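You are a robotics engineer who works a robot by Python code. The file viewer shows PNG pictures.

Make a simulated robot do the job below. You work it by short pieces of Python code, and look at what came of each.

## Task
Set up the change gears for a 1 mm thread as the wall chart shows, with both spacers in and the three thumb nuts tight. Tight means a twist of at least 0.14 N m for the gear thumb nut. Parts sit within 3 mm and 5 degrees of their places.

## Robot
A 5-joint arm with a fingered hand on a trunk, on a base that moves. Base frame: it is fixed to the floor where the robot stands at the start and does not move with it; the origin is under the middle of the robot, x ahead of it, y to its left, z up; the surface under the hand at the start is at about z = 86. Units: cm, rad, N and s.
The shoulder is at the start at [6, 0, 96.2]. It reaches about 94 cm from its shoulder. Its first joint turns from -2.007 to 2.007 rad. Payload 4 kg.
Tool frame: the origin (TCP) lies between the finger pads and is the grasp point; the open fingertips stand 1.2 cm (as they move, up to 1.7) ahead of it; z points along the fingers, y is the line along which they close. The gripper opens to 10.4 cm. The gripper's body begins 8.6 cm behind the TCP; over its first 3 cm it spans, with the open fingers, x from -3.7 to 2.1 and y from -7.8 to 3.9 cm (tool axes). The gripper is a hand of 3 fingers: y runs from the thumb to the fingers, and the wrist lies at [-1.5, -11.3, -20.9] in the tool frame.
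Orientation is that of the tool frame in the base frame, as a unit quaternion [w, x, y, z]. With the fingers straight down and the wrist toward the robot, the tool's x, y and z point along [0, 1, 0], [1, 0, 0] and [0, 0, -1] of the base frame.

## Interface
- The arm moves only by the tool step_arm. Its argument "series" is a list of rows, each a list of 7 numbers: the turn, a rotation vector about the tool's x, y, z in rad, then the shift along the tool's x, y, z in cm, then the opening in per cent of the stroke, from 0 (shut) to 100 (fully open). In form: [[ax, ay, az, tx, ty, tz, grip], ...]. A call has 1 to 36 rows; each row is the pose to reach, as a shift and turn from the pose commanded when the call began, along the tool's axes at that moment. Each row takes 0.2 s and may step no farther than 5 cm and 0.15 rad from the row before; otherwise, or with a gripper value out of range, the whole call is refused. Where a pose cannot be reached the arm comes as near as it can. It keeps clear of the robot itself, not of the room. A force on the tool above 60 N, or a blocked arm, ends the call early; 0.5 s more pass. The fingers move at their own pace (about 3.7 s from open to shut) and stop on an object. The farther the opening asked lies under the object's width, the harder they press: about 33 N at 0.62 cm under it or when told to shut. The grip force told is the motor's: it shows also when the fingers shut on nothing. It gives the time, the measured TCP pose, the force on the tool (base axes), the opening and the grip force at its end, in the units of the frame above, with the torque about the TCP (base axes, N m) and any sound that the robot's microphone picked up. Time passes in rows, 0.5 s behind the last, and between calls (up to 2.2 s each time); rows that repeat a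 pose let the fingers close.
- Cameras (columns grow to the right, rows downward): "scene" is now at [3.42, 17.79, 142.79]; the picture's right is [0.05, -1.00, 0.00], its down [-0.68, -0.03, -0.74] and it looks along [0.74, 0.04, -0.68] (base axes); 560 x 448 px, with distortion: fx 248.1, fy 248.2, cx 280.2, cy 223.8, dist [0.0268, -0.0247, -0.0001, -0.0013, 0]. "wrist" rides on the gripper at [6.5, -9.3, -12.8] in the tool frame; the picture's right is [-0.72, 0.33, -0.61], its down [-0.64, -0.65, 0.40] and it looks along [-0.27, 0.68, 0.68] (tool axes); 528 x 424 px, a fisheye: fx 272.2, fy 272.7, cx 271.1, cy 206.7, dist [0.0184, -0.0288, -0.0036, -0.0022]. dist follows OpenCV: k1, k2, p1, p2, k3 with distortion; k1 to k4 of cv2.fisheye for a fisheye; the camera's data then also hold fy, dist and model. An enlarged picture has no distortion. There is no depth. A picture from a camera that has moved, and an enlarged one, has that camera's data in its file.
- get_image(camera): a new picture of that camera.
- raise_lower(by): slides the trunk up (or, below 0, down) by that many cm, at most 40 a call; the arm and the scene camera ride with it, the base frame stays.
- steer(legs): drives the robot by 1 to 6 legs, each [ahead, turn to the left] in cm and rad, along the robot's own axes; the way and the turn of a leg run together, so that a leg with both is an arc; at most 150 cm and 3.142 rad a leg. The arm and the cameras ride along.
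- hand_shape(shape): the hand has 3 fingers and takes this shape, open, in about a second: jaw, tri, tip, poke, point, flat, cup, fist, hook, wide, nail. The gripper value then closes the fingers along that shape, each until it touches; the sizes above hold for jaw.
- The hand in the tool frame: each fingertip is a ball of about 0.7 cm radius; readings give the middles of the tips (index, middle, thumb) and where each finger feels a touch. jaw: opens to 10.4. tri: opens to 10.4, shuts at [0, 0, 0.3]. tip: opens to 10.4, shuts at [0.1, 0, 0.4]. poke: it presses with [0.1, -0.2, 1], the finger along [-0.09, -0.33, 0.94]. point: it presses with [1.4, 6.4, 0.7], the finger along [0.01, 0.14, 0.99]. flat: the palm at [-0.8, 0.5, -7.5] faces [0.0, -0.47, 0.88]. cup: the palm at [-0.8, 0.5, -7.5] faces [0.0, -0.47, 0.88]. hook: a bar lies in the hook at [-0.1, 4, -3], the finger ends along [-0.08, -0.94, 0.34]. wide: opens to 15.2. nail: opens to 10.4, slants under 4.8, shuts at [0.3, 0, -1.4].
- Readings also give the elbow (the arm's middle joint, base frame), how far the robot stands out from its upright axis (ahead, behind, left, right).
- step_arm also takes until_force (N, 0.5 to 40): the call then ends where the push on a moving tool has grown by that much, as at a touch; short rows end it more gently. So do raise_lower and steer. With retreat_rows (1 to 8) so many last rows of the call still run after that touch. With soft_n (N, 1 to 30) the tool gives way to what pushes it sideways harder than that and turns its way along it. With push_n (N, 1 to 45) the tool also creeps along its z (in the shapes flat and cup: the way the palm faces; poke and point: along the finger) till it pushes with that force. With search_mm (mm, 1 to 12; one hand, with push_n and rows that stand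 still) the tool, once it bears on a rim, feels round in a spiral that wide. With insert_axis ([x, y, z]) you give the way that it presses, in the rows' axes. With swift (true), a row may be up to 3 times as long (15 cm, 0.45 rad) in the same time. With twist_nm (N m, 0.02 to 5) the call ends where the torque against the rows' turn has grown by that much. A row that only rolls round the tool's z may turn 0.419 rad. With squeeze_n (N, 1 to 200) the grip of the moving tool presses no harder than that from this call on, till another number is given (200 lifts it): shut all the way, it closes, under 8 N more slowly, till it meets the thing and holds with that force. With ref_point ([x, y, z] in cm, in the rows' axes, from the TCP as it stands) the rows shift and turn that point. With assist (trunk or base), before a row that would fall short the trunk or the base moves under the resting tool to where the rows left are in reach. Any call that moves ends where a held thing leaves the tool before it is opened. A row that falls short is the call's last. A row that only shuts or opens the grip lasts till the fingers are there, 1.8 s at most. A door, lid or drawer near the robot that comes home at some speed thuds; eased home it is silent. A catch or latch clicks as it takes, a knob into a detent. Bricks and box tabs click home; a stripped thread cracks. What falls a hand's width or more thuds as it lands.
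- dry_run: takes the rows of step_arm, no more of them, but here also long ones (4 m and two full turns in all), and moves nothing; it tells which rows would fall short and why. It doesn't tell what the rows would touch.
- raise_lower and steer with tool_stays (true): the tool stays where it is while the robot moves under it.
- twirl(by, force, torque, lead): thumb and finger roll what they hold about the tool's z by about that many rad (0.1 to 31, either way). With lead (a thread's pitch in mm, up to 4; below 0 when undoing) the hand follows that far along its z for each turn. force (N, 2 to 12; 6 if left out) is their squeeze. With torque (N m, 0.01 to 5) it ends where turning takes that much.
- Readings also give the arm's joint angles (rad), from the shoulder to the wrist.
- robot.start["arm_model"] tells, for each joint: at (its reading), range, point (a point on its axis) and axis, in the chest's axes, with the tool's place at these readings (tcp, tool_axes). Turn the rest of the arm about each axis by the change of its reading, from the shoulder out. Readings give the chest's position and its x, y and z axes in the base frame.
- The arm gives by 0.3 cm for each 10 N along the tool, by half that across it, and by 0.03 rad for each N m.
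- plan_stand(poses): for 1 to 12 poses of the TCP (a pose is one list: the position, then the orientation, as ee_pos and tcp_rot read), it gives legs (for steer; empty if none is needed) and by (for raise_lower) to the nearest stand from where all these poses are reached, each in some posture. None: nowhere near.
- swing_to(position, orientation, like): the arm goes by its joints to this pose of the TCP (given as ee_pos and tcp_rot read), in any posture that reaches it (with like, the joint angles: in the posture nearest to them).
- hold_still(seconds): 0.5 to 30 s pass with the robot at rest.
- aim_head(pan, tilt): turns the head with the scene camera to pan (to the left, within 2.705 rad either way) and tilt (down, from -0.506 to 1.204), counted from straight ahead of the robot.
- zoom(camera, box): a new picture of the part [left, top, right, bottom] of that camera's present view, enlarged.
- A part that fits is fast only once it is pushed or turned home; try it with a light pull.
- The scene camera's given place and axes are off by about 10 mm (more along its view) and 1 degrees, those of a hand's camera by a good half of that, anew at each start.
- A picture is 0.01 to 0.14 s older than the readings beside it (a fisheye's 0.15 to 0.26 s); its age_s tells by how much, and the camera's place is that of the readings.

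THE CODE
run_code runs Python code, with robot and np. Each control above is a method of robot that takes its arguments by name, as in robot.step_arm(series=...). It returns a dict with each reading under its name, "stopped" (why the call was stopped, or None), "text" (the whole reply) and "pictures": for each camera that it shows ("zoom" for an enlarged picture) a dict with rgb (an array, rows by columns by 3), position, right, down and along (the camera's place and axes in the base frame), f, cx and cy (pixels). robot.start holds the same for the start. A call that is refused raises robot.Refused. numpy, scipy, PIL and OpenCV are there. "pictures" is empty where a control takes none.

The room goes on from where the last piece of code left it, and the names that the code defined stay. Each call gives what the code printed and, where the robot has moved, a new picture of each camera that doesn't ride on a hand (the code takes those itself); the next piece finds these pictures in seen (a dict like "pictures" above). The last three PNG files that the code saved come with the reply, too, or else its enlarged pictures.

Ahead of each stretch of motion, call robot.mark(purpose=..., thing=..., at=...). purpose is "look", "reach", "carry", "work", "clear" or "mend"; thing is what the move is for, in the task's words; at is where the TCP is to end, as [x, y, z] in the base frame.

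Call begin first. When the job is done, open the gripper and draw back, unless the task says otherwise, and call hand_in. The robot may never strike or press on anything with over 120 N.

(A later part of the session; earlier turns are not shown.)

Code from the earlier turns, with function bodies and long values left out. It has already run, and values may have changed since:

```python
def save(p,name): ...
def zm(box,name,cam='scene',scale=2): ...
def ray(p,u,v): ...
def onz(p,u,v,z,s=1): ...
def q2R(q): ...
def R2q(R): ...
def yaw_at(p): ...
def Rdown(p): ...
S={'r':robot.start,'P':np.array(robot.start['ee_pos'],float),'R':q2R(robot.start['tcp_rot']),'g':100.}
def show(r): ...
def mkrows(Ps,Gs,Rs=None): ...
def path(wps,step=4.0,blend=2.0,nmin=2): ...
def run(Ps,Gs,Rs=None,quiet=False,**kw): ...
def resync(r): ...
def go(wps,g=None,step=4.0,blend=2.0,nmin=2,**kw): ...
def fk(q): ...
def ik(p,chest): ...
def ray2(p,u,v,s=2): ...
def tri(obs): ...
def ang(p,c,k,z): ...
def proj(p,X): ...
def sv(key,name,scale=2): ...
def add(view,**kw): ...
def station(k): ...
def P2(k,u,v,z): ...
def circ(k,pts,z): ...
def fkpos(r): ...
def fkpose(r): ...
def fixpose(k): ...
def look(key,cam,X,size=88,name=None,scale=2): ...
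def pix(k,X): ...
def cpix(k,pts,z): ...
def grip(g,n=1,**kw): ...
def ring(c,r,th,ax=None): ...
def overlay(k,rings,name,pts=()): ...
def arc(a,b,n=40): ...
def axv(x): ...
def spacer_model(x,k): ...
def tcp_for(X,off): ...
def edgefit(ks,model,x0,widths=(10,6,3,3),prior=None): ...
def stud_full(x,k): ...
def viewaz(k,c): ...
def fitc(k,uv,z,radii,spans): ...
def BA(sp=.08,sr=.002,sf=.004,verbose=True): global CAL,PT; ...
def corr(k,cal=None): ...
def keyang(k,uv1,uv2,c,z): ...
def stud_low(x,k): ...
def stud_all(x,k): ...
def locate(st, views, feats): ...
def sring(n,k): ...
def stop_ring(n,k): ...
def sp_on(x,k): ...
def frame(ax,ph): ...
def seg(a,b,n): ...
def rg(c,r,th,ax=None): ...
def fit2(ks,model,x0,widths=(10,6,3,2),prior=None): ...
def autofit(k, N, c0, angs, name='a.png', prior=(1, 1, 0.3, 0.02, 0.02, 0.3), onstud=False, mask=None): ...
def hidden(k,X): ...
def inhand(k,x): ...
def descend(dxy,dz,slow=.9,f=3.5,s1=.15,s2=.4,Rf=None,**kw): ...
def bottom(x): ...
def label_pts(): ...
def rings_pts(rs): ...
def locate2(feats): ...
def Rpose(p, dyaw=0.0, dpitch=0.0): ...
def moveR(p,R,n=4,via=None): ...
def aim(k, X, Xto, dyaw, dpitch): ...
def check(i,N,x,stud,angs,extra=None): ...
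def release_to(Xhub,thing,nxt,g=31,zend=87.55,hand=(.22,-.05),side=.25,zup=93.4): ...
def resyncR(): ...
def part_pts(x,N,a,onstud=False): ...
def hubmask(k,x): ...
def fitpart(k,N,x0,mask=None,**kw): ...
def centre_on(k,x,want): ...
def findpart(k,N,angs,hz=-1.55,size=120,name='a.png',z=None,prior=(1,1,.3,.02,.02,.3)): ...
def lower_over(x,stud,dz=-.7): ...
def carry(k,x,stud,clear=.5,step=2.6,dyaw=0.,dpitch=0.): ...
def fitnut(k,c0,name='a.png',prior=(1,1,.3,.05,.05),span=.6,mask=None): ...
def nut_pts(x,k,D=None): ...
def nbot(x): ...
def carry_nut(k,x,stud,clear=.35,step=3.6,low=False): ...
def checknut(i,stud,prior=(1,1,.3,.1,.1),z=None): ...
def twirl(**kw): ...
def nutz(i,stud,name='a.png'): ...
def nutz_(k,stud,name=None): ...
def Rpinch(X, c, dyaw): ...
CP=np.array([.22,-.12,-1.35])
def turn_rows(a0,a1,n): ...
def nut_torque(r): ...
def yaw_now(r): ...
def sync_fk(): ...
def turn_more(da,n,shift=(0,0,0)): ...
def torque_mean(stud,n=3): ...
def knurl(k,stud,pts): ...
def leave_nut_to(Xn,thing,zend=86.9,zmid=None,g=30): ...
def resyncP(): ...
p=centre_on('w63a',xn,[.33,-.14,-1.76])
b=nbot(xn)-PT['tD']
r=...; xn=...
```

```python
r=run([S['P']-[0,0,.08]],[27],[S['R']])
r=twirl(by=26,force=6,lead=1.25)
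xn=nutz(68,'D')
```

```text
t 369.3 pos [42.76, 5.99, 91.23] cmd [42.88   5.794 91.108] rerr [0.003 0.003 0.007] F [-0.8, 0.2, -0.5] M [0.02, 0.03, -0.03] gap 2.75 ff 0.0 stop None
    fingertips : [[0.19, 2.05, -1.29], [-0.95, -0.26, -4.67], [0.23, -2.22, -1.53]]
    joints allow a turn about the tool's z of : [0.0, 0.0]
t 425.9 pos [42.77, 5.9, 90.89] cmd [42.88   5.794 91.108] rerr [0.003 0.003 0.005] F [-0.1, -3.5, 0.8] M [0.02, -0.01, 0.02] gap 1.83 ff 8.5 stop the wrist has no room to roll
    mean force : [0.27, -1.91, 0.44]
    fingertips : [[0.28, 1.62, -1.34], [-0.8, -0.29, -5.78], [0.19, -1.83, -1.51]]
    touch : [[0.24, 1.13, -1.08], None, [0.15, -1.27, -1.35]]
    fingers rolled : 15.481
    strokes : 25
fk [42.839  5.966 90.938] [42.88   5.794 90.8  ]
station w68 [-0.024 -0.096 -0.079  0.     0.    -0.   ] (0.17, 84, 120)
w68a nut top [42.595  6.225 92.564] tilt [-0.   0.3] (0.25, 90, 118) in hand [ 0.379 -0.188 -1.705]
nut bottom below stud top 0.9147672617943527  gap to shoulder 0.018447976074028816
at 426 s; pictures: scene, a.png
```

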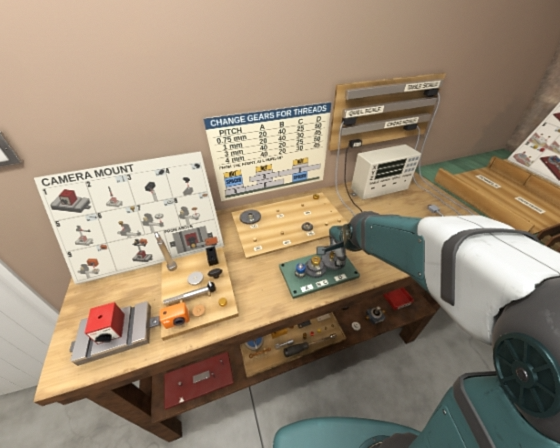

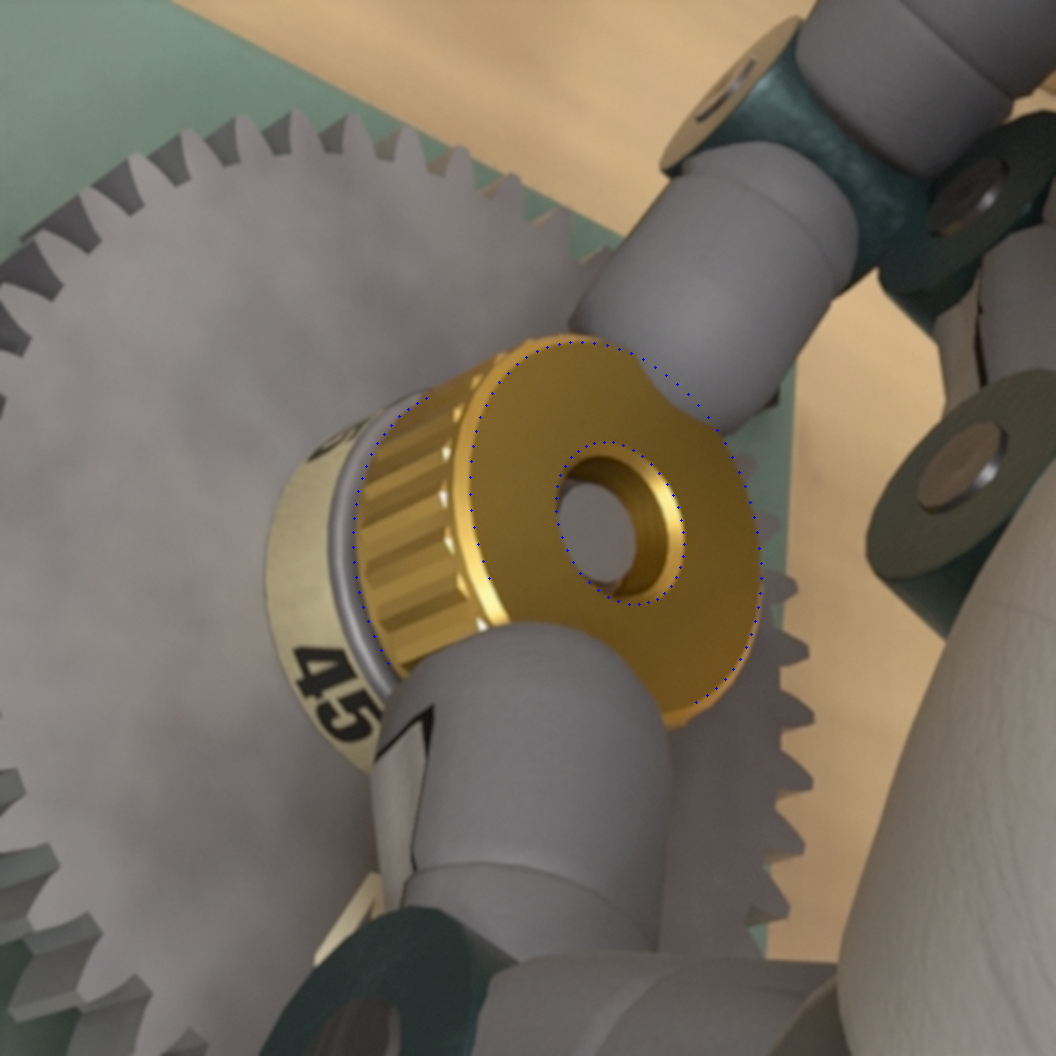

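```python
def tighten(stud,a=-25):
    n=17; Ps,Rs,q=turn_rows(0,a,n); sh=S['R']@np.array([-.32,.02,0]); Ps=[p+sh*(i+1)/n*(-a/25) for i,p in enumerate(Ps)]
    t=robot.dry_run(series=mkrows(Ps,[0]*n,Rs))['text']; assert t.startswith('every'),t
    robot.mark(purpose='work',thing=f'thumb nut on stud {stud}, tighten it',at=[float(v) for v in S['P']])
    r=grip(0,2,squeeze_n=27); y0=yaw_now(r)
    r=run(Ps,[0]*n,Rs,twist_nm=.24); P=(fkpose(r)[0]+r['ee_pos'])/2
    print('yaw',yaw_now(r)-y0,'torque',r['moment'][2]-np.cross((PT['t'+stud]+[.08,-.02,0]-P)/100,r['contact_force'])[2]); return r
r=tighten('D')
torque_mean('D',2)
look('w69a','wrist',PT['tD']-[0,0,.5],110,'a.png')
```

```text
t 426.8 pos [42.86, 5.8, 90.98] cmd [42.88   5.794 90.8  ] rerr [0.003 0.003 0.004] F [0.7, -2.5, 2.2] M [0.04, 0.02, -0.04] gap 1.65 ff 27.4 stop None
    mean force : [-0.34, -3.31, 1.08]
    fingertips : [[0.28, 1.62, -1.34], [-0.77, -0.13, -5.73], [0.3, -1.77, -1.56]]
    touch : [[0.08, 1.15, -0.98], None, [0.21, -1.2, -0.99]]
    joints allow a turn about the tool's z of : [0.0, 0.0]
t 432.9 pos [42.82, 6.19, 90.99] cmd [42.982  5.866 90.803] rerr [-0.073  0.325  0.437] F [-3.5, -4.8, 1.8] M [0.01, -0.01, 0.22] gap 1.66 ff 26.9 stop None
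    fingertips : [[0.4, 1.59, -1.26], [-0.74, -0.25, -5.88], [0.03, -1.7, -1.47]]
    touch : [[0.23, 1.15, -0.8], None, [0.26, -1.26, -0.93]]
    joints allow a turn about the tool's z of : [0.0, 0.0]
yaw -24.43598045948559 torque 0.20934189123684507
F [-3.25 -5.79  1.96] torques [0.261 0.249] mean 0.255
at 434 s; pictures: scene, a.png
```

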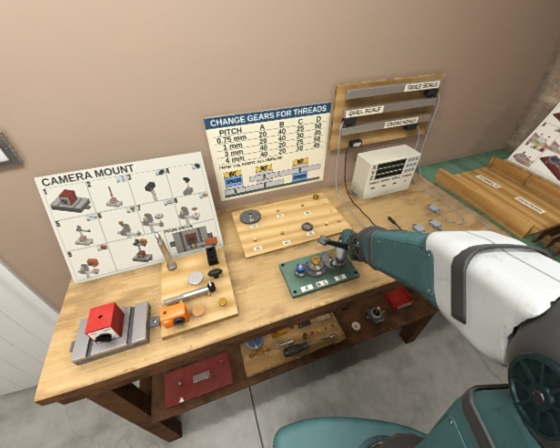

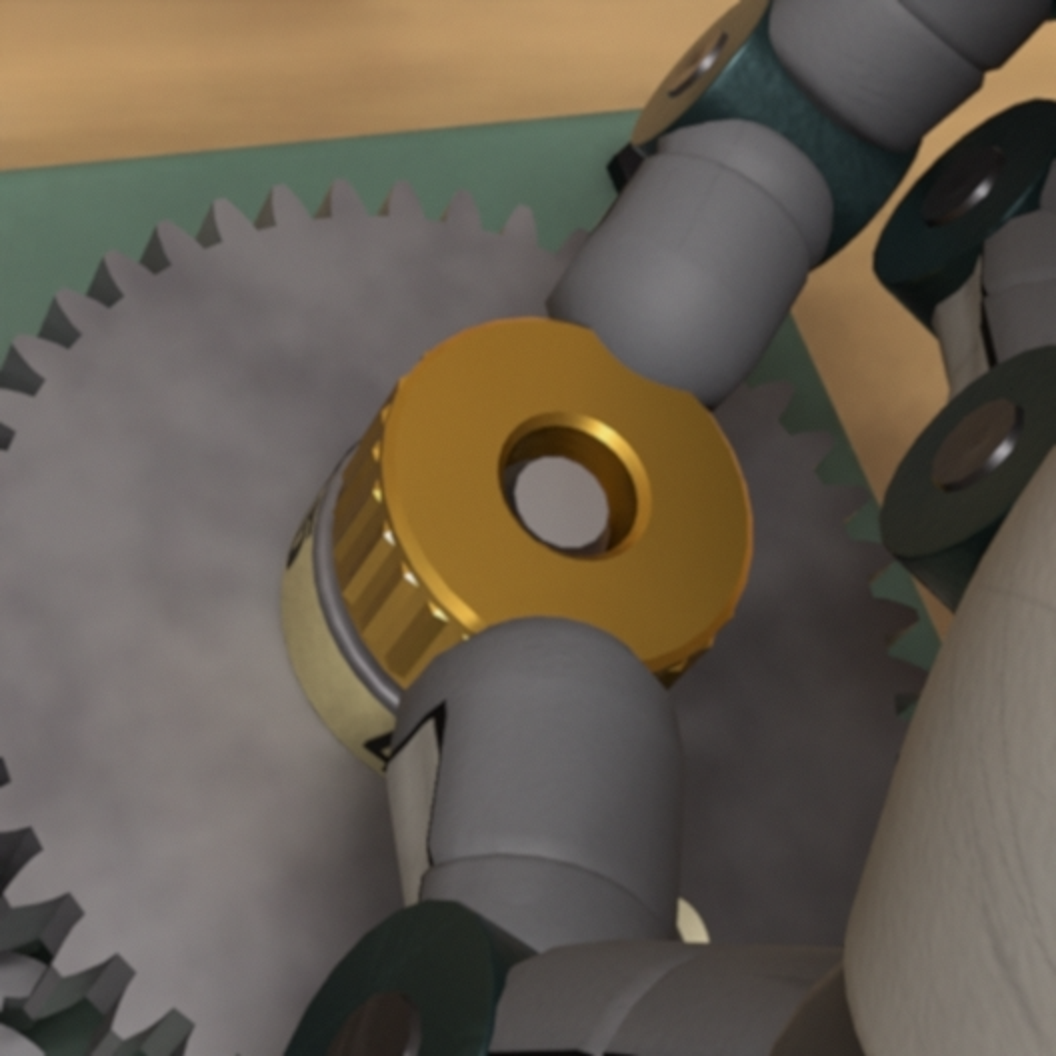

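```python
knurl('w68a','D',[(447,453),(443,497),(448,542),(482,625)]); knurl('w69a','D',[(377,492),(389,536),(410,577),(439,613)])
robot.mark(purpose='clear',thing='thumb nut on stud D',at=[float(S['P'][0]),float(S['P'][1]),94.])
r=grip(30,1,squeeze_n=7)
look('s70a','scene',PT['nn2'],70,'b.png'); xs_=fitnut('s70a',PT['nn2'],name=None,prior=(1,1,.01,.005,.005))
assert np.linalg.norm(xs_[:2]-PT['nn2'][:2])<.3
r=leave_nut_to(PT['nn2']+[.15,.38,0],'third thumb nut',zmid=2.2)
if r is not None:
    look('w70a','wrist',PT['nn2']-[0,0,.4],110); xn=fitnut('w70a',PT['nn2'],prior=(1,1,.3,.005,.005)); print(r['chest position'],r['joint angles'])
```

```text
w68a nut top [42.642  6.203 92.514] tilt [-0.2  0.4] (0.4, 106, 118) in hand [ 0.353 -0.143 -1.655]
[113.1 125.8 137.7 160.6] [ 8.1  5.8  2.7 10.6]
w69a nut top [42.676  6.308 92.606] tilt [-0.2  0.4] (0.33, 88, 114) in hand [ 0.645 -0.208 -1.579]
[102.9 116.  128.6 140.9] [12.9 11.   8.6  5.9]
t 435.4 pos [42.81, 6.2, 90.96] cmd [42.982  5.866 90.803] rerr [-0.077  0.326  0.435] F [0.3, 0.4, 1.3] M [0.0, 0.01, -0.01] gap 3.21 ff 0.0 stop None
    mean force : [0.67, -3.88, 0.14]
    fingertips : [[0.2, 2.27, -1.4], [-0.89, -0.46, -4.88], [0.21, -2.37, -1.46]]
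    joints allow a turn about the tool's z of : [0.0, 0.0]
s70a nut top [76.703  9.369 88.219] tilt [0.2 0. ] (0.26, 118, 152) in hand [12.621 30.922  7.289]
every row is in reach min elbow 0.4721383551718977
t 439.1 pos [77.12, 8.89, 86.78] cmd [76.943  9.405 86.9  ] rerr [0.001 0.004 0.003] F [-0.1, 0.4, -0.5] M [-0.03, -0.02, 0.01] gap 3.19 ff 0.1 stop None
    fingertips : [[0.2, 2.27, -1.4], [-0.93, -0.34, -4.72], [0.23, -2.41, -1.49]]
    joints allow a turn about the tool's z of : [0.0, 0.0]
w70a nut top [76.813  9.488 88.161] tilt [-0.  -0.2] (0.19, 119, 127) in hand [ 0.574 -0.252 -1.379]
[-7.87, 0.12, 96.24] [-0.093, 1.154, 0.0, 0.489, 0.0, 0.855, 0.007]
at 439 s; pictures: scene, b.png, a.png
```

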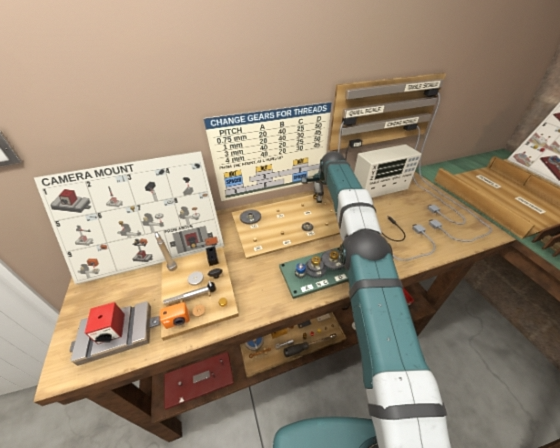

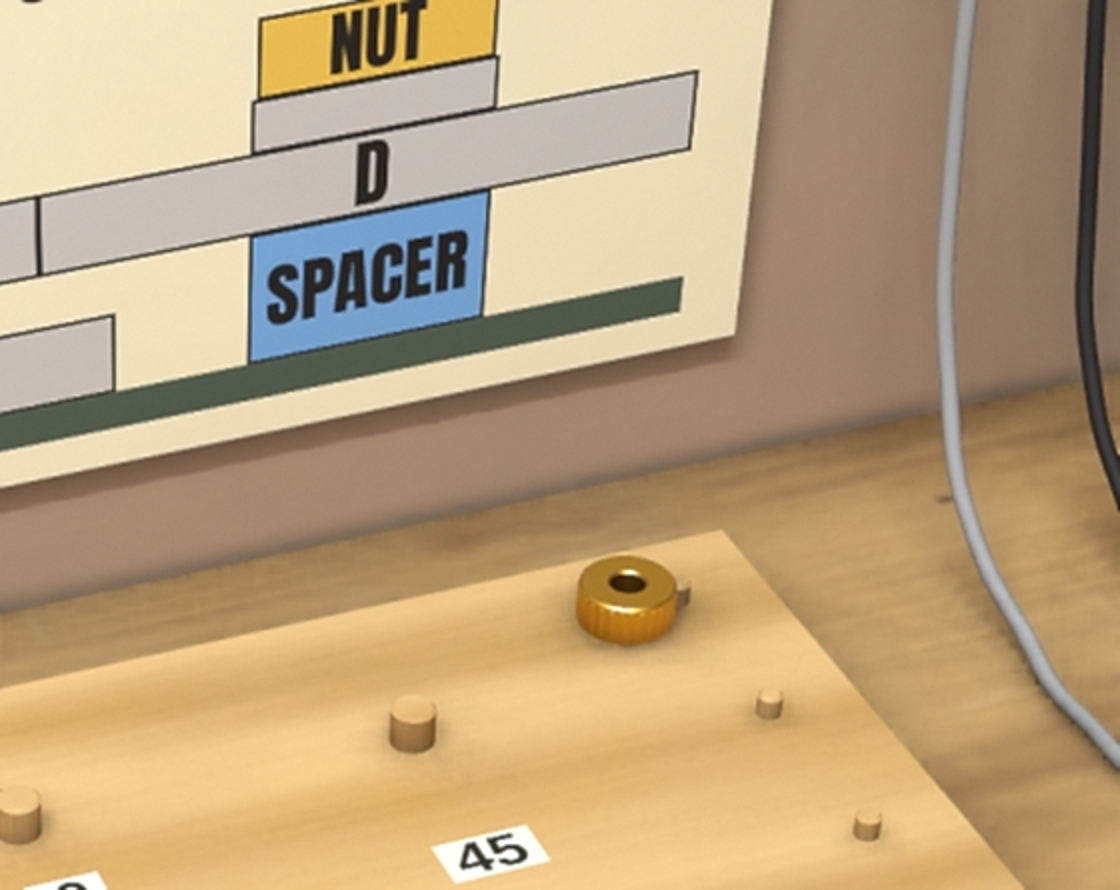

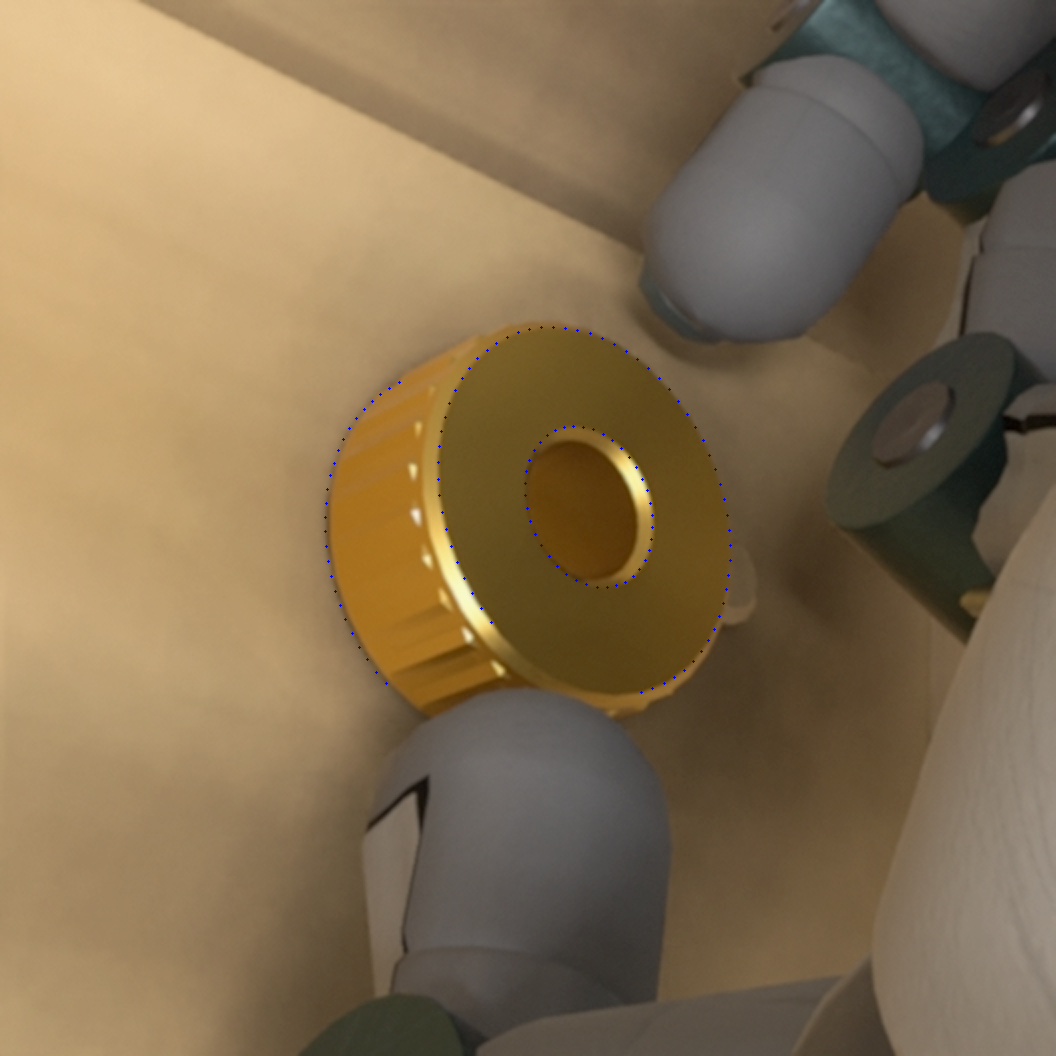

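```python
resyncP(); S['R']=Rdown(S['P'])
p=centre_on('w70a',xn,[.33,-.14,-1.76]); print(p)
r=run([np.r_[p[:2],S['P'][2]-.1],(np.r_[p[:2],S['P'][2]]+p*2)/3,p,p,p,p],[30,30,30,0,0,0],squeeze_n=7)
look('w71a','wrist',PT['nn2']-[0,0,.4],110); xn=fitnut('w71a',xn[:3],name='b.png')
if r['finger_gap']>1.7 and r['finger_gap']<2.1:
    robot.mark(purpose='carry',thing='thumb nut onto stud A',at=[39.,15.25,91.35])
    r=carry_nut('w71a',xn,'A',clear=.45); xn=checknut(72,'A')
```

```text
[76.981  9.15  86.399]
t 441.6 pos [76.97, 9.06, 86.47] cmd [76.981  9.15  86.399] rerr [0.001 0.004 0.006] F [0.1, 0.9, 0.2] M [0.02, 0.01, 0.0] gap 1.81 ff 6.8 stop None
    mean force : [-0.19, -0.31, 0.09]
    fingertips : [[0.33, 1.64, -1.38], [-0.89, -0.3, -5.51], [0.32, -1.83, -1.46]]
    touch : [[0.21, 1.06, -1.22], None, [0.24, -1.26, -1.33]]
    joints allow a turn about the tool's z of : [0.0, 0.0]
w71a nut top [76.76   9.563 88.399] tilt [-0.1 -0.2] (0.2, 106, 117) in hand [ 0.409 -0.234 -1.841]
t 445.8 pos [39.04, 15.36, 92.25] cmd [39.033 15.194 92.088] rerr [-0.     0.003  0.01 ] F [0.4, -1.2, 0.3] M [-0.01, -0.02, 0.01] gap 1.85 ff 7.1 stop None
    fingertips : [[0.3, 1.62, -1.31], [-0.9, -0.2, -5.86], [0.2, -1.86, -1.53]]
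    touch : [[0.18, 1.07, -1.25], None, [0.24, -1.25, -1.26]]
    joints allow a turn about the tool's z of : [0.0, 0.0]
station w72 [ 0.061 -0.074  0.064 -0.    -0.    -0.   ] (0.2, 120, 120)
w72a nut top [38.919 15.496 94.064] tilt [0.4 1.1] (0.31, 106, 121) in hand [ 0.357 -0.153 -1.78 ]
nut bottom rel stud top [ 0.224 -0.032  0.586]
at 446 s; pictures: scene, b.png, a.png
```

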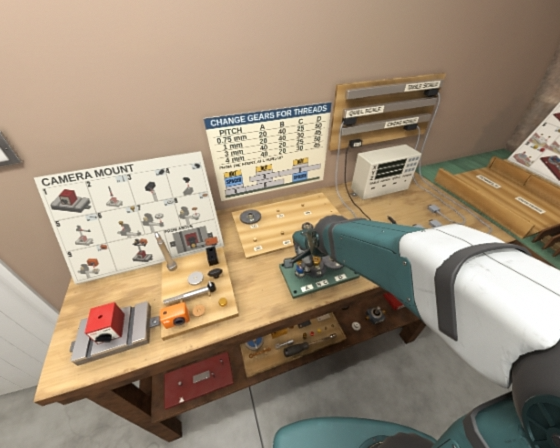

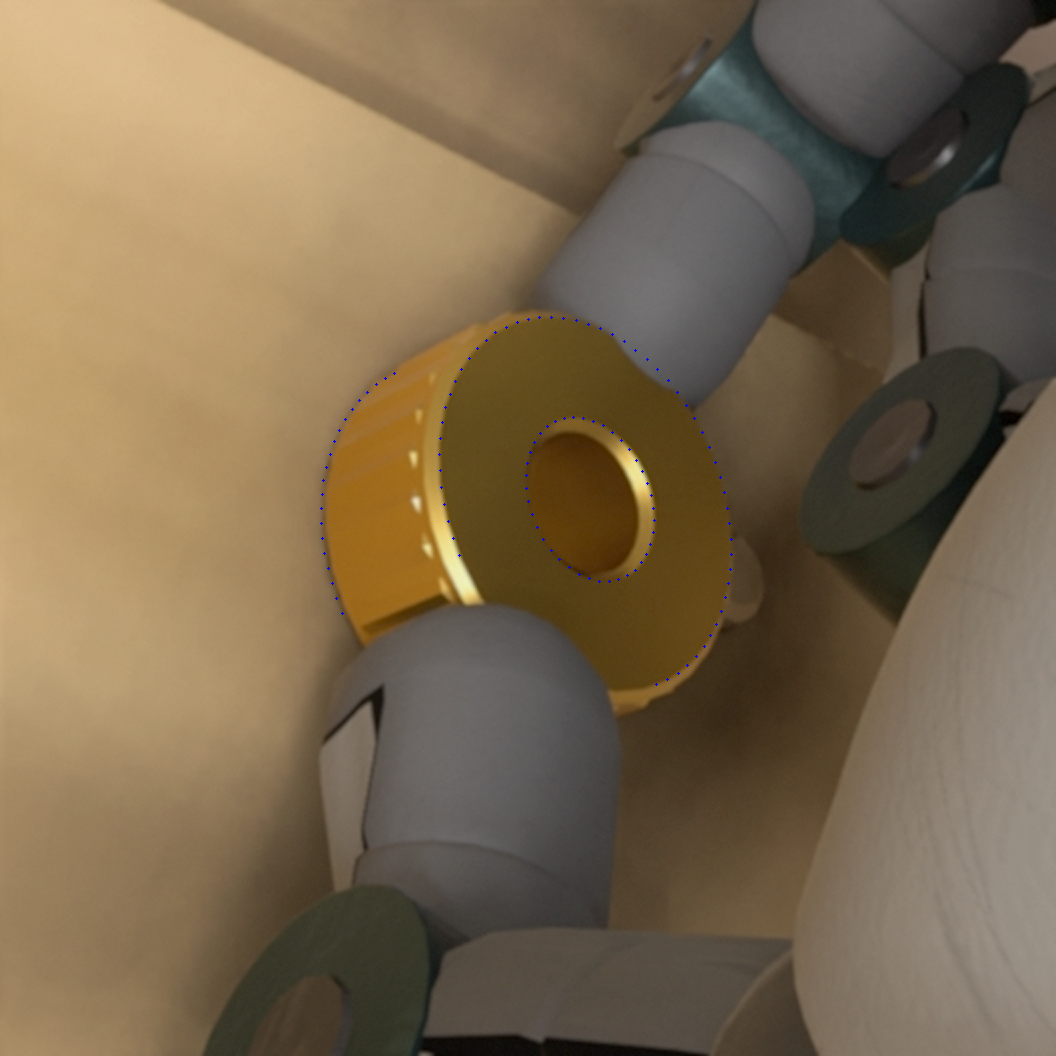

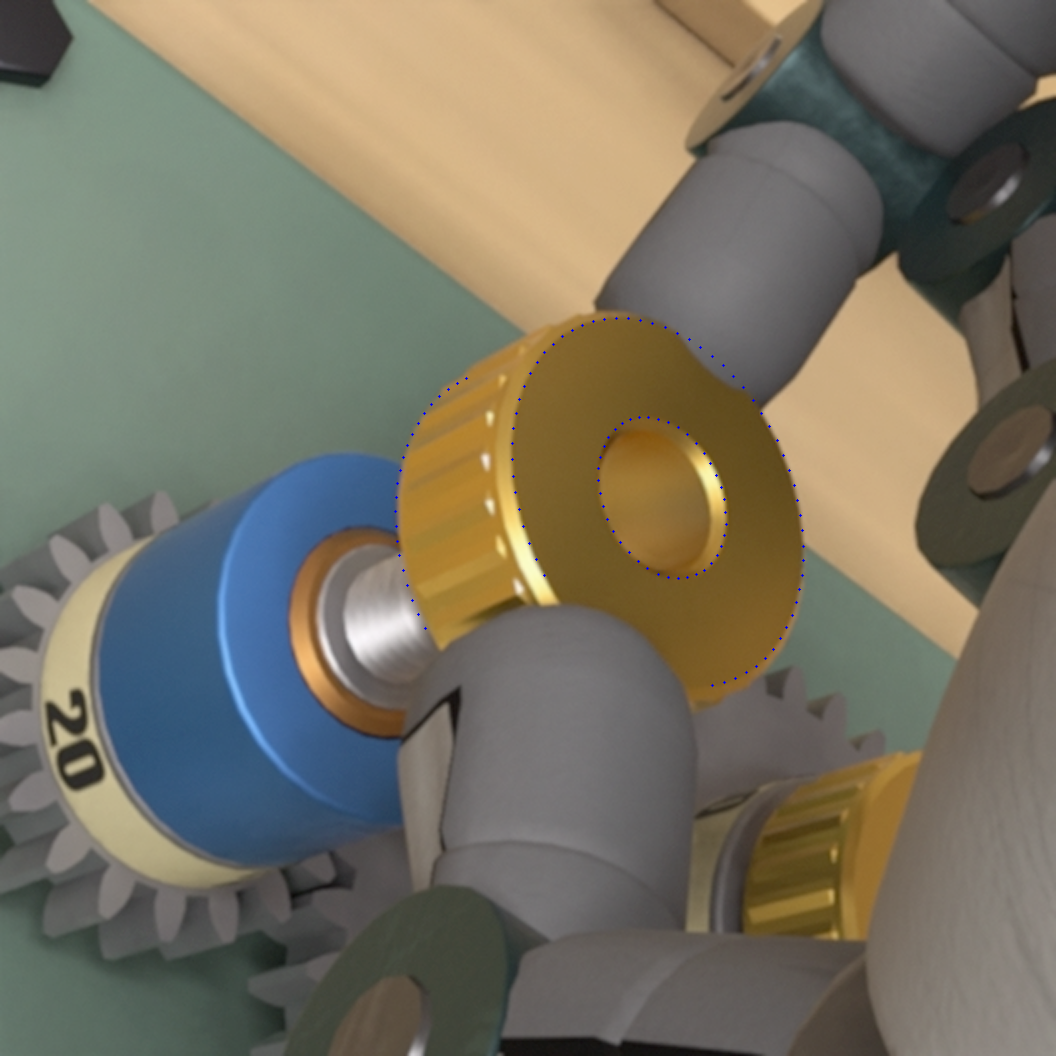

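```python
r=descend([-.17,-.02],1.15,slow=1.15,f=2.5,s1=.095)
xn=checknut(73,'A'); b=nbot(xn)-PT['tA']
if b[2]<-.3 and np.linalg.norm(b[:2])<.12 and np.degrees(np.linalg.norm(xn[3:5]))<3:
    robot.mark(purpose='work',thing='thumb nut on stud A, screw it down',at=[float(S['P'][0]),float(S['P'][1]),float(S['P'][2]-.5)])
    r=twirl(by=3.2,force=6,lead=1.25)
    xn=nutz(74,'A','b.png')
```

```text
t 448.8 pos [38.93, 15.15, 91.22] cmd [38.863 15.174 91.215] rerr [-0.002  0.004  0.006] F [-0.6, -0.4, 0.4] M [0.0, -0.05, 0.0] gap 1.82 ff 7.3 stop stopped in row 13: the force on the tool changed by as much as was asked; the commanded pose now lies on the row's line, as far along as the tool got
    fingertips : [[0.3, 1.62, -1.31], [-0.9, -0.2, -5.86], [0.2, -1.86, -1.53]]
    touch : [[0.25, 1.12, -1.15], None, [0.26, -1.19, -1.37]]
    joints allow a turn about the tool's z of : [0.0, 0.0]
    stopped in row 13 : the force on the tool changed by as much as was asked; the commanded pose now lies on the row's line, as far along as the tool got
fk [38.957 15.334 91.289] went 0.8730666063171952
station w73 [ 0.039 -0.122 -0.073 -0.     0.    -0.   ] (0.2, 120, 120)
w73a nut top [38.716 15.483 93.035] tilt [-0.   0.3] (0.28, 94, 119) in hand [ 0.354 -0.176 -1.817]
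nut bottom rel stud top [ 0.031 -0.028 -0.444]
t 463.5 pos [38.93, 15.15, 91.18] cmd [38.863 15.174 91.215] rerr [-0.002  0.004  0.006] F [-0.2, 0.3, -0.8] M [-0.02, -0.02, -0.01] gap 2.54 ff 0.1 stop None
    fingertips : [[0.79, 2.0, -1.27], [-0.95, -0.31, -5.06], [-0.32, -2.01, -1.48]]
    fingers rolled : 3.176
    strokes : 7
fk [38.908 15.218 91.16 ] [38.863 15.174 91.151]
station w74 [ 0.097  0.001 -0.022 -0.    -0.    -0.   ] (0.19, 120, 120)
w74a nut top [38.685 15.501 92.969] tilt [0.2 0.1] (0.36, 101, 138) in hand [ 0.375 -0.217 -1.83 ]
nut bottom below stud top 0.5101578865046577  gap to shoulder 0.4230573513637239
at 464 s; pictures: scene, a.png, b.png
```

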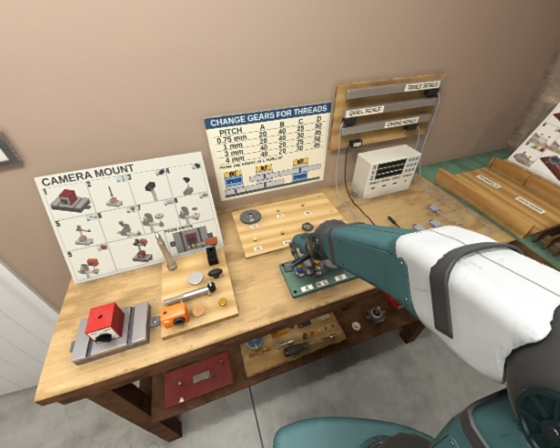

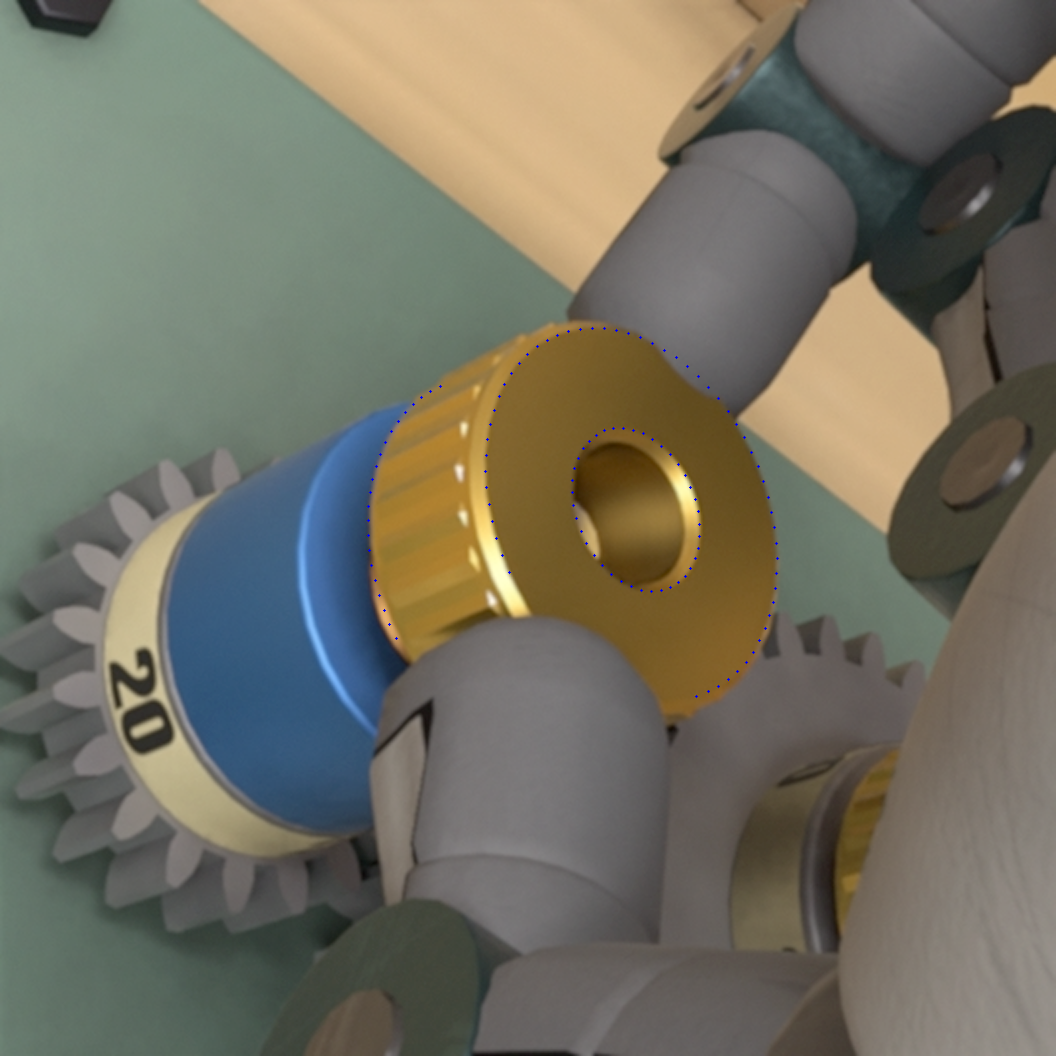

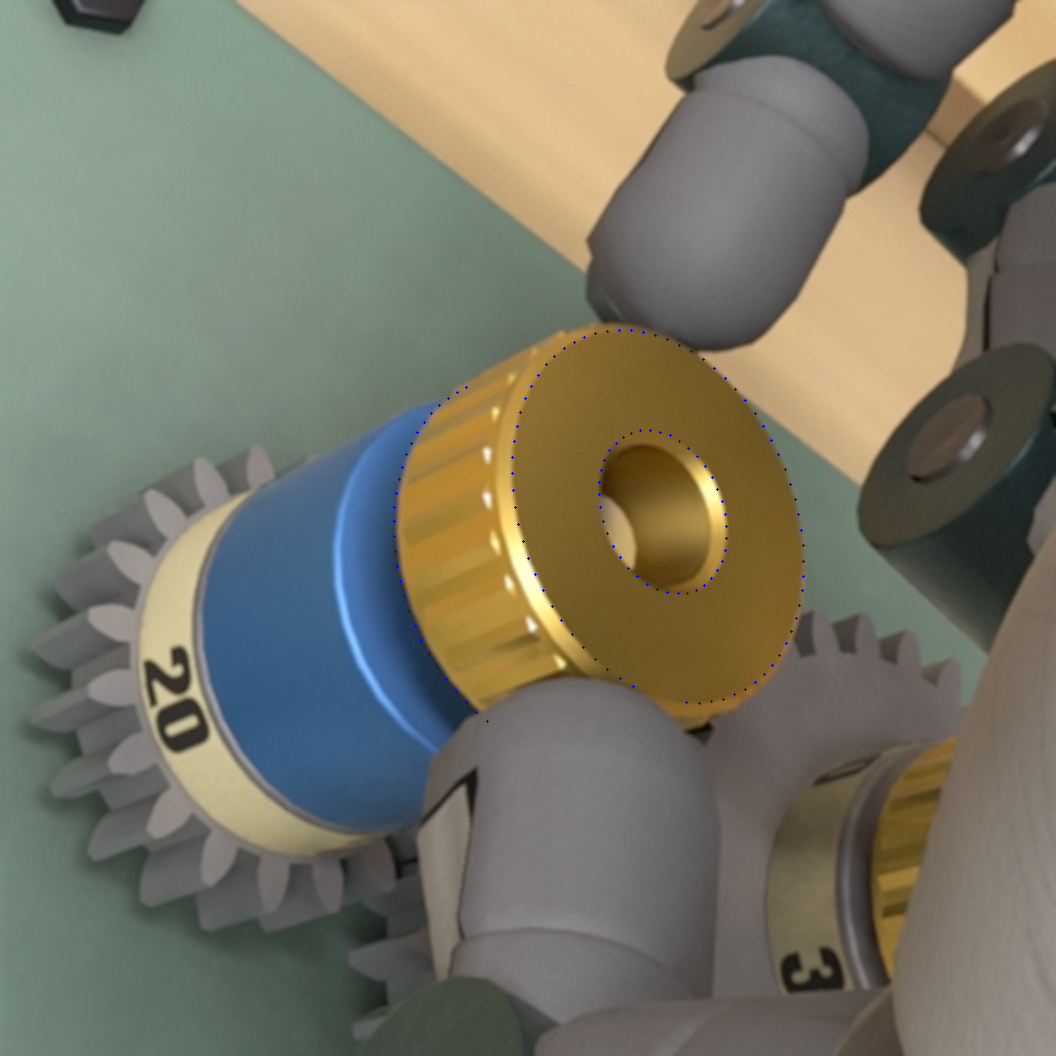

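```python
r=twirl(by=26,force=6,lead=1.25)
xn=nutz(75,'A')
```

```text
t 521.8 pos [38.93, 15.38, 91.12] cmd [38.863 15.174 91.151] rerr [-0.002  0.004  0.011] F [0.1, 0.3, 2.2] M [-0.03, 0.03, 0.03] gap 1.81 ff 9.4 stop the wrist has no room to roll
    mean force : [0.9, 0.35, 1.12]
    fingertips : [[0.27, 1.64, -1.28], [-0.89, -0.34, -5.71], [0.24, -1.84, -1.55]]
    touch : [[0.2, 1.11, -1.06], None, [0.06, -1.23, -1.0]]
    fingers rolled : 15.429
    strokes : 26
fk [38.948 15.331 91.12 ] [38.863 15.174 90.844]
station w75 [ 0.047 -0.095 -0.05  -0.    -0.    -0.   ] (0.2, 120, 120)
w75a nut top [38.684 15.497 92.579] tilt [0.5 0.6] (0.41, 89, 112) in hand [ 0.354 -0.211 -1.508]
nut bottom below stud top 0.8998414207336936  gap to shoulder 0.03337381713468801
at 522 s; pictures: scene, a.png
```

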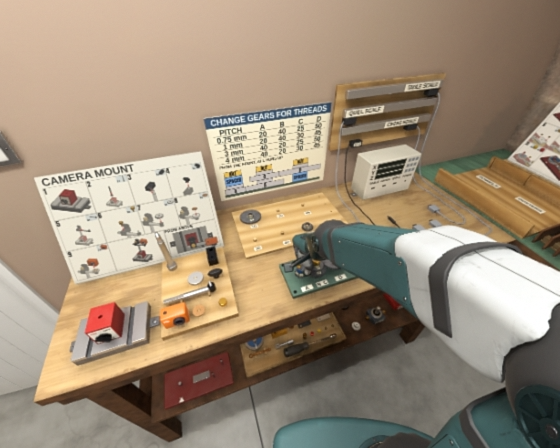

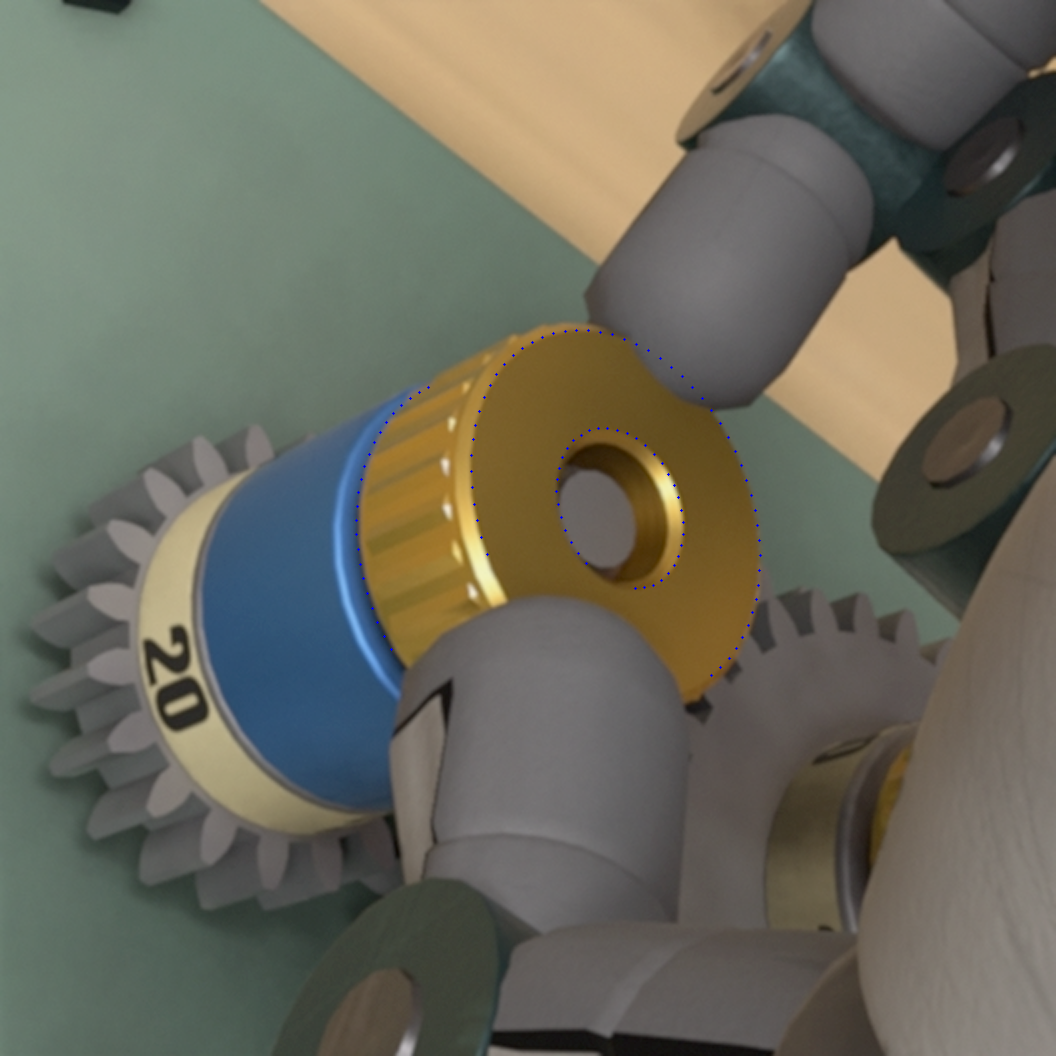

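```python
resyncP(); S['R']=Rdown(S['P'])
p0=S['P'].copy(); p=centre_on('w75a',xn,[.36,-.19,-1.8])
r=run([p0,(p0+p)/2,p,p],[26,26,26,26],[S['R']]*4)
xn=nutz(76,'A',None); h=inhand('w76a',xn)
if -1.95<h[2]<-1.66:
    r=grip(0,1,squeeze_n=9)
    r=tighten('A')
    torque_mean('A',2)
    look('w77a','wrist',PT['tA']-[0,0,.5],110,'a.png')
```

```text
t 523.4 pos [38.88, 15.25, 90.77] cmd [38.921 15.343 90.827] rerr [-0.     0.003  0.008] F [-0.2, -0.2, 0.4] M [0.0, 0.04, -0.02] gap 2.74 ff 0.1 stop None
    fingertips : [[0.19, 2.12, -1.39], [-0.85, -0.4, -4.67], [0.17, -2.21, -1.47]]
    joints allow a turn about the tool's z of : [0.0, 0.0]
station w76 [ 0.096 -0.057  0.004 -0.    -0.    -0.   ] (0.19, 120, 120)
w76a nut top [38.686 15.502 92.567] tilt [0.2 0.1] (0.23, 106, 137) in hand [ 0.43  -0.178 -1.84 ]
nut bottom below stud top 0.9121881921090704  gap to shoulder 0.021027045759311136
t 524.7 pos [38.9, 15.24, 90.77] cmd [38.921 15.343 90.827] rerr [-0.     0.003  0.008] F [0.8, 0.3, 0.1] M [0.04, 0.01, -0.01] gap 1.87 ff 9.1 stop None
    mean force : [0.49, -0.07, 0.14]
    fingertips : [[0.29, 1.54, -1.43], [-0.87, -0.42, -5.32], [0.21, -1.82, -1.5]]
    touch : [[0.19, 1.2, -1.25], None, [0.27, -1.23, -1.43]]
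    joints allow a turn about the tool's z of : [0.0, 0.0]
t 525.6 pos [38.78, 15.34, 90.77] cmd [38.921 15.343 90.827] rerr [-0.005  0.004  0.004] F [-0.4, 2.2, 1.3] M [-0.01, -0.07, 0.04] gap 1.67 ff 26.7 stop None
    mean force : [-0.34, 1.14, 0.37]
    fingertips : [[0.64, 1.63, -1.37], [-0.87, -0.19, -5.75], [0.05, -1.78, -1.48]]
    touch : [[0.17, 1.17, -0.82], None, [0.02, -1.28, -1.09]]
    joints allow a turn about the tool's z of : [0.0, 0.0]
t 530.5 pos [38.85, 15.51, 90.84] cmd [39.003 15.435 90.83 ] rerr [-0.077  0.327  0.437] F [-1.0, -3.6, -0.4] M [-0.03, -0.06, 0.27] gap 1.66 ff 26.9 stop None
    fingertips : [[0.2, 1.62, -1.29], [-0.87, -0.19, -5.75], [0.1, -1.83, -1.48]]
    touch : [[0.21, 1.03, -0.71], None, [0.18, -1.27, -0.86]]
    joints allow a turn about the tool's z of : [0.0, 0.0]
yaw -24.543587654810807 torque 0.2666977521470671
F [-0.35 -5.39  0.86] torques [0.225 0.214] mean 0.219
at 531 s; pictures: scene, a.png
```

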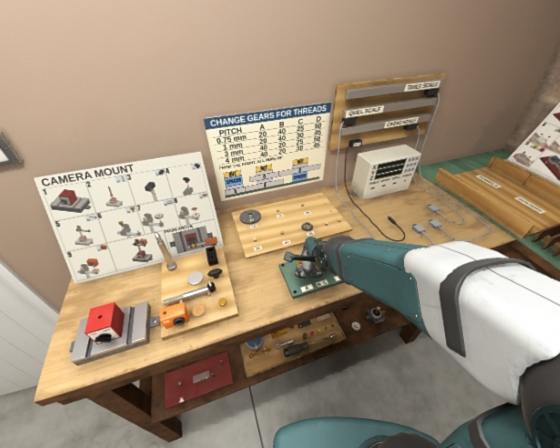

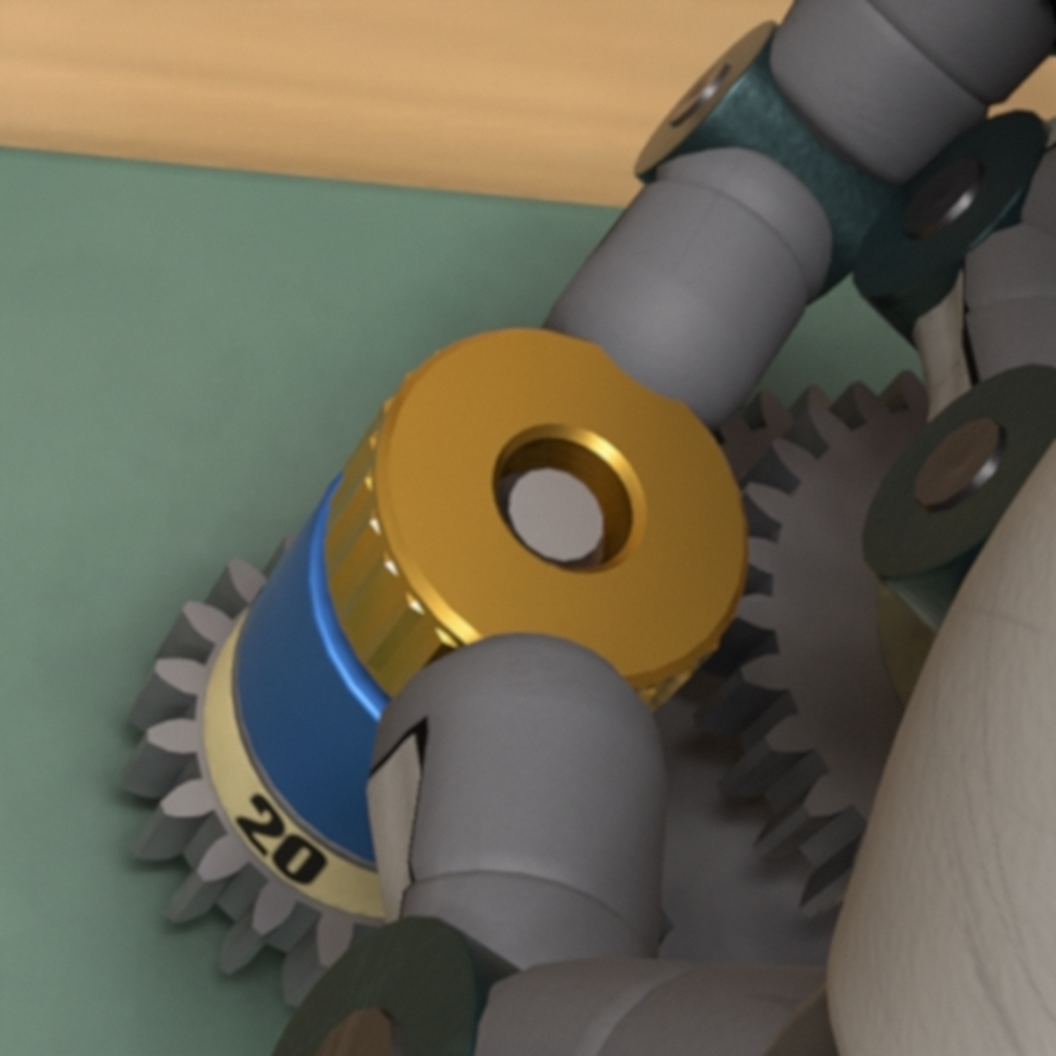

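```python
knurl('w75a','A',[(452,423),(446,465),(448,509),(472,592)]); knurl('w77a','A',[(369,482),(375,524),(391,566),(416,604)])
end=np.array([44.,4.,104.])
robot.mark(purpose='clear',thing='finished gear train',at=[float(v) for v in end])
r=grip(30,1,squeeze_n=7)
S['P']=(fkpose(r)[0]+r['ee_pos'])/2; S['R']=fkpose(r)[1]; a0=yaw_now(r)
X0=S['P']+S['R']@CP; P0=S['P'].copy(); S['P']=X0; Xs=path([X0+[0,0,6],end+Rdown(end)@CP],2.6,[3.5]); S['P']=P0
out=[Rpinch(X,CP,a0*max(0,1-(i+1)/9)) for i,X in enumerate(Xs)]; Ps=[o[0] for o in out]; Rs=[o[1] for o in out]; Gs=[30]*5+[44]*(len(Ps)-5)
t=robot.dry_run(series=mkrows(Ps,Gs,Rs))['text']; print(t.split('\n')[0])
if t.startswith('every'):
    r=run(Ps,Gs,Rs)
    look('s78a','scene',PT['tB']+[.5,-1,-2],64,'a.png'); look('w78a','wrist',PT['tB']+[.5,-1,-2],170,'b.png'); look('s78b','scene',[62,20,88],130,'c.png')
```

```text
w75a nut top [38.74  15.476 92.514] tilt [-0.1  0.3] (0.33, 101, 111) in hand [ 0.317 -0.164 -1.443]
[120.2 132.8 145.  167.7] [ 0.2 12.8 10.   2.7]
w77a nut top [38.729 15.611 92.648] tilt [-0.4  0.5] (0.33, 99, 116) in hand [ 0.634 -0.19  -1.698]
[109.1 121.7 134.2 146.4] [ 4.1  1.7 14.2 11.4]
t 533.2 pos [38.84, 15.52, 90.82] cmd [39.003 15.435 90.83 ] rerr [-0.076  0.326  0.437] F [-0.2, 1.1, -0.6] M [0.01, -0.04, 0.01] gap 3.18 ff 0.0 stop None
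    mean force : [1.41, -2.62, 0.03]
    fingertips : [[0.19, 2.3, -1.39], [-0.77, -0.4, -4.71], [0.07, -2.37, -1.46]]
    joints allow a turn about the tool's z of : [0.0, 0.0]
every row is in reach
t 536.2 pos [44.14, 3.58, 103.92] cmd [ 44.      4.001 104.   ] rerr [ 0.003  0.    -0.004] F [-0.7, 0.3, -0.3] M [0.02, -0.01, 0.0] gap 4.5 ff 0.1 stop None
    fingertips : [[0.14, 2.97, -1.42], [-0.84, -0.39, -4.7], [0.07, -3.04, -1.59]]
    joints allow a turn about the tool's z of : [0.0, 0.0]
at 536 s; pictures: scene, a.png, b.png, c.png
```

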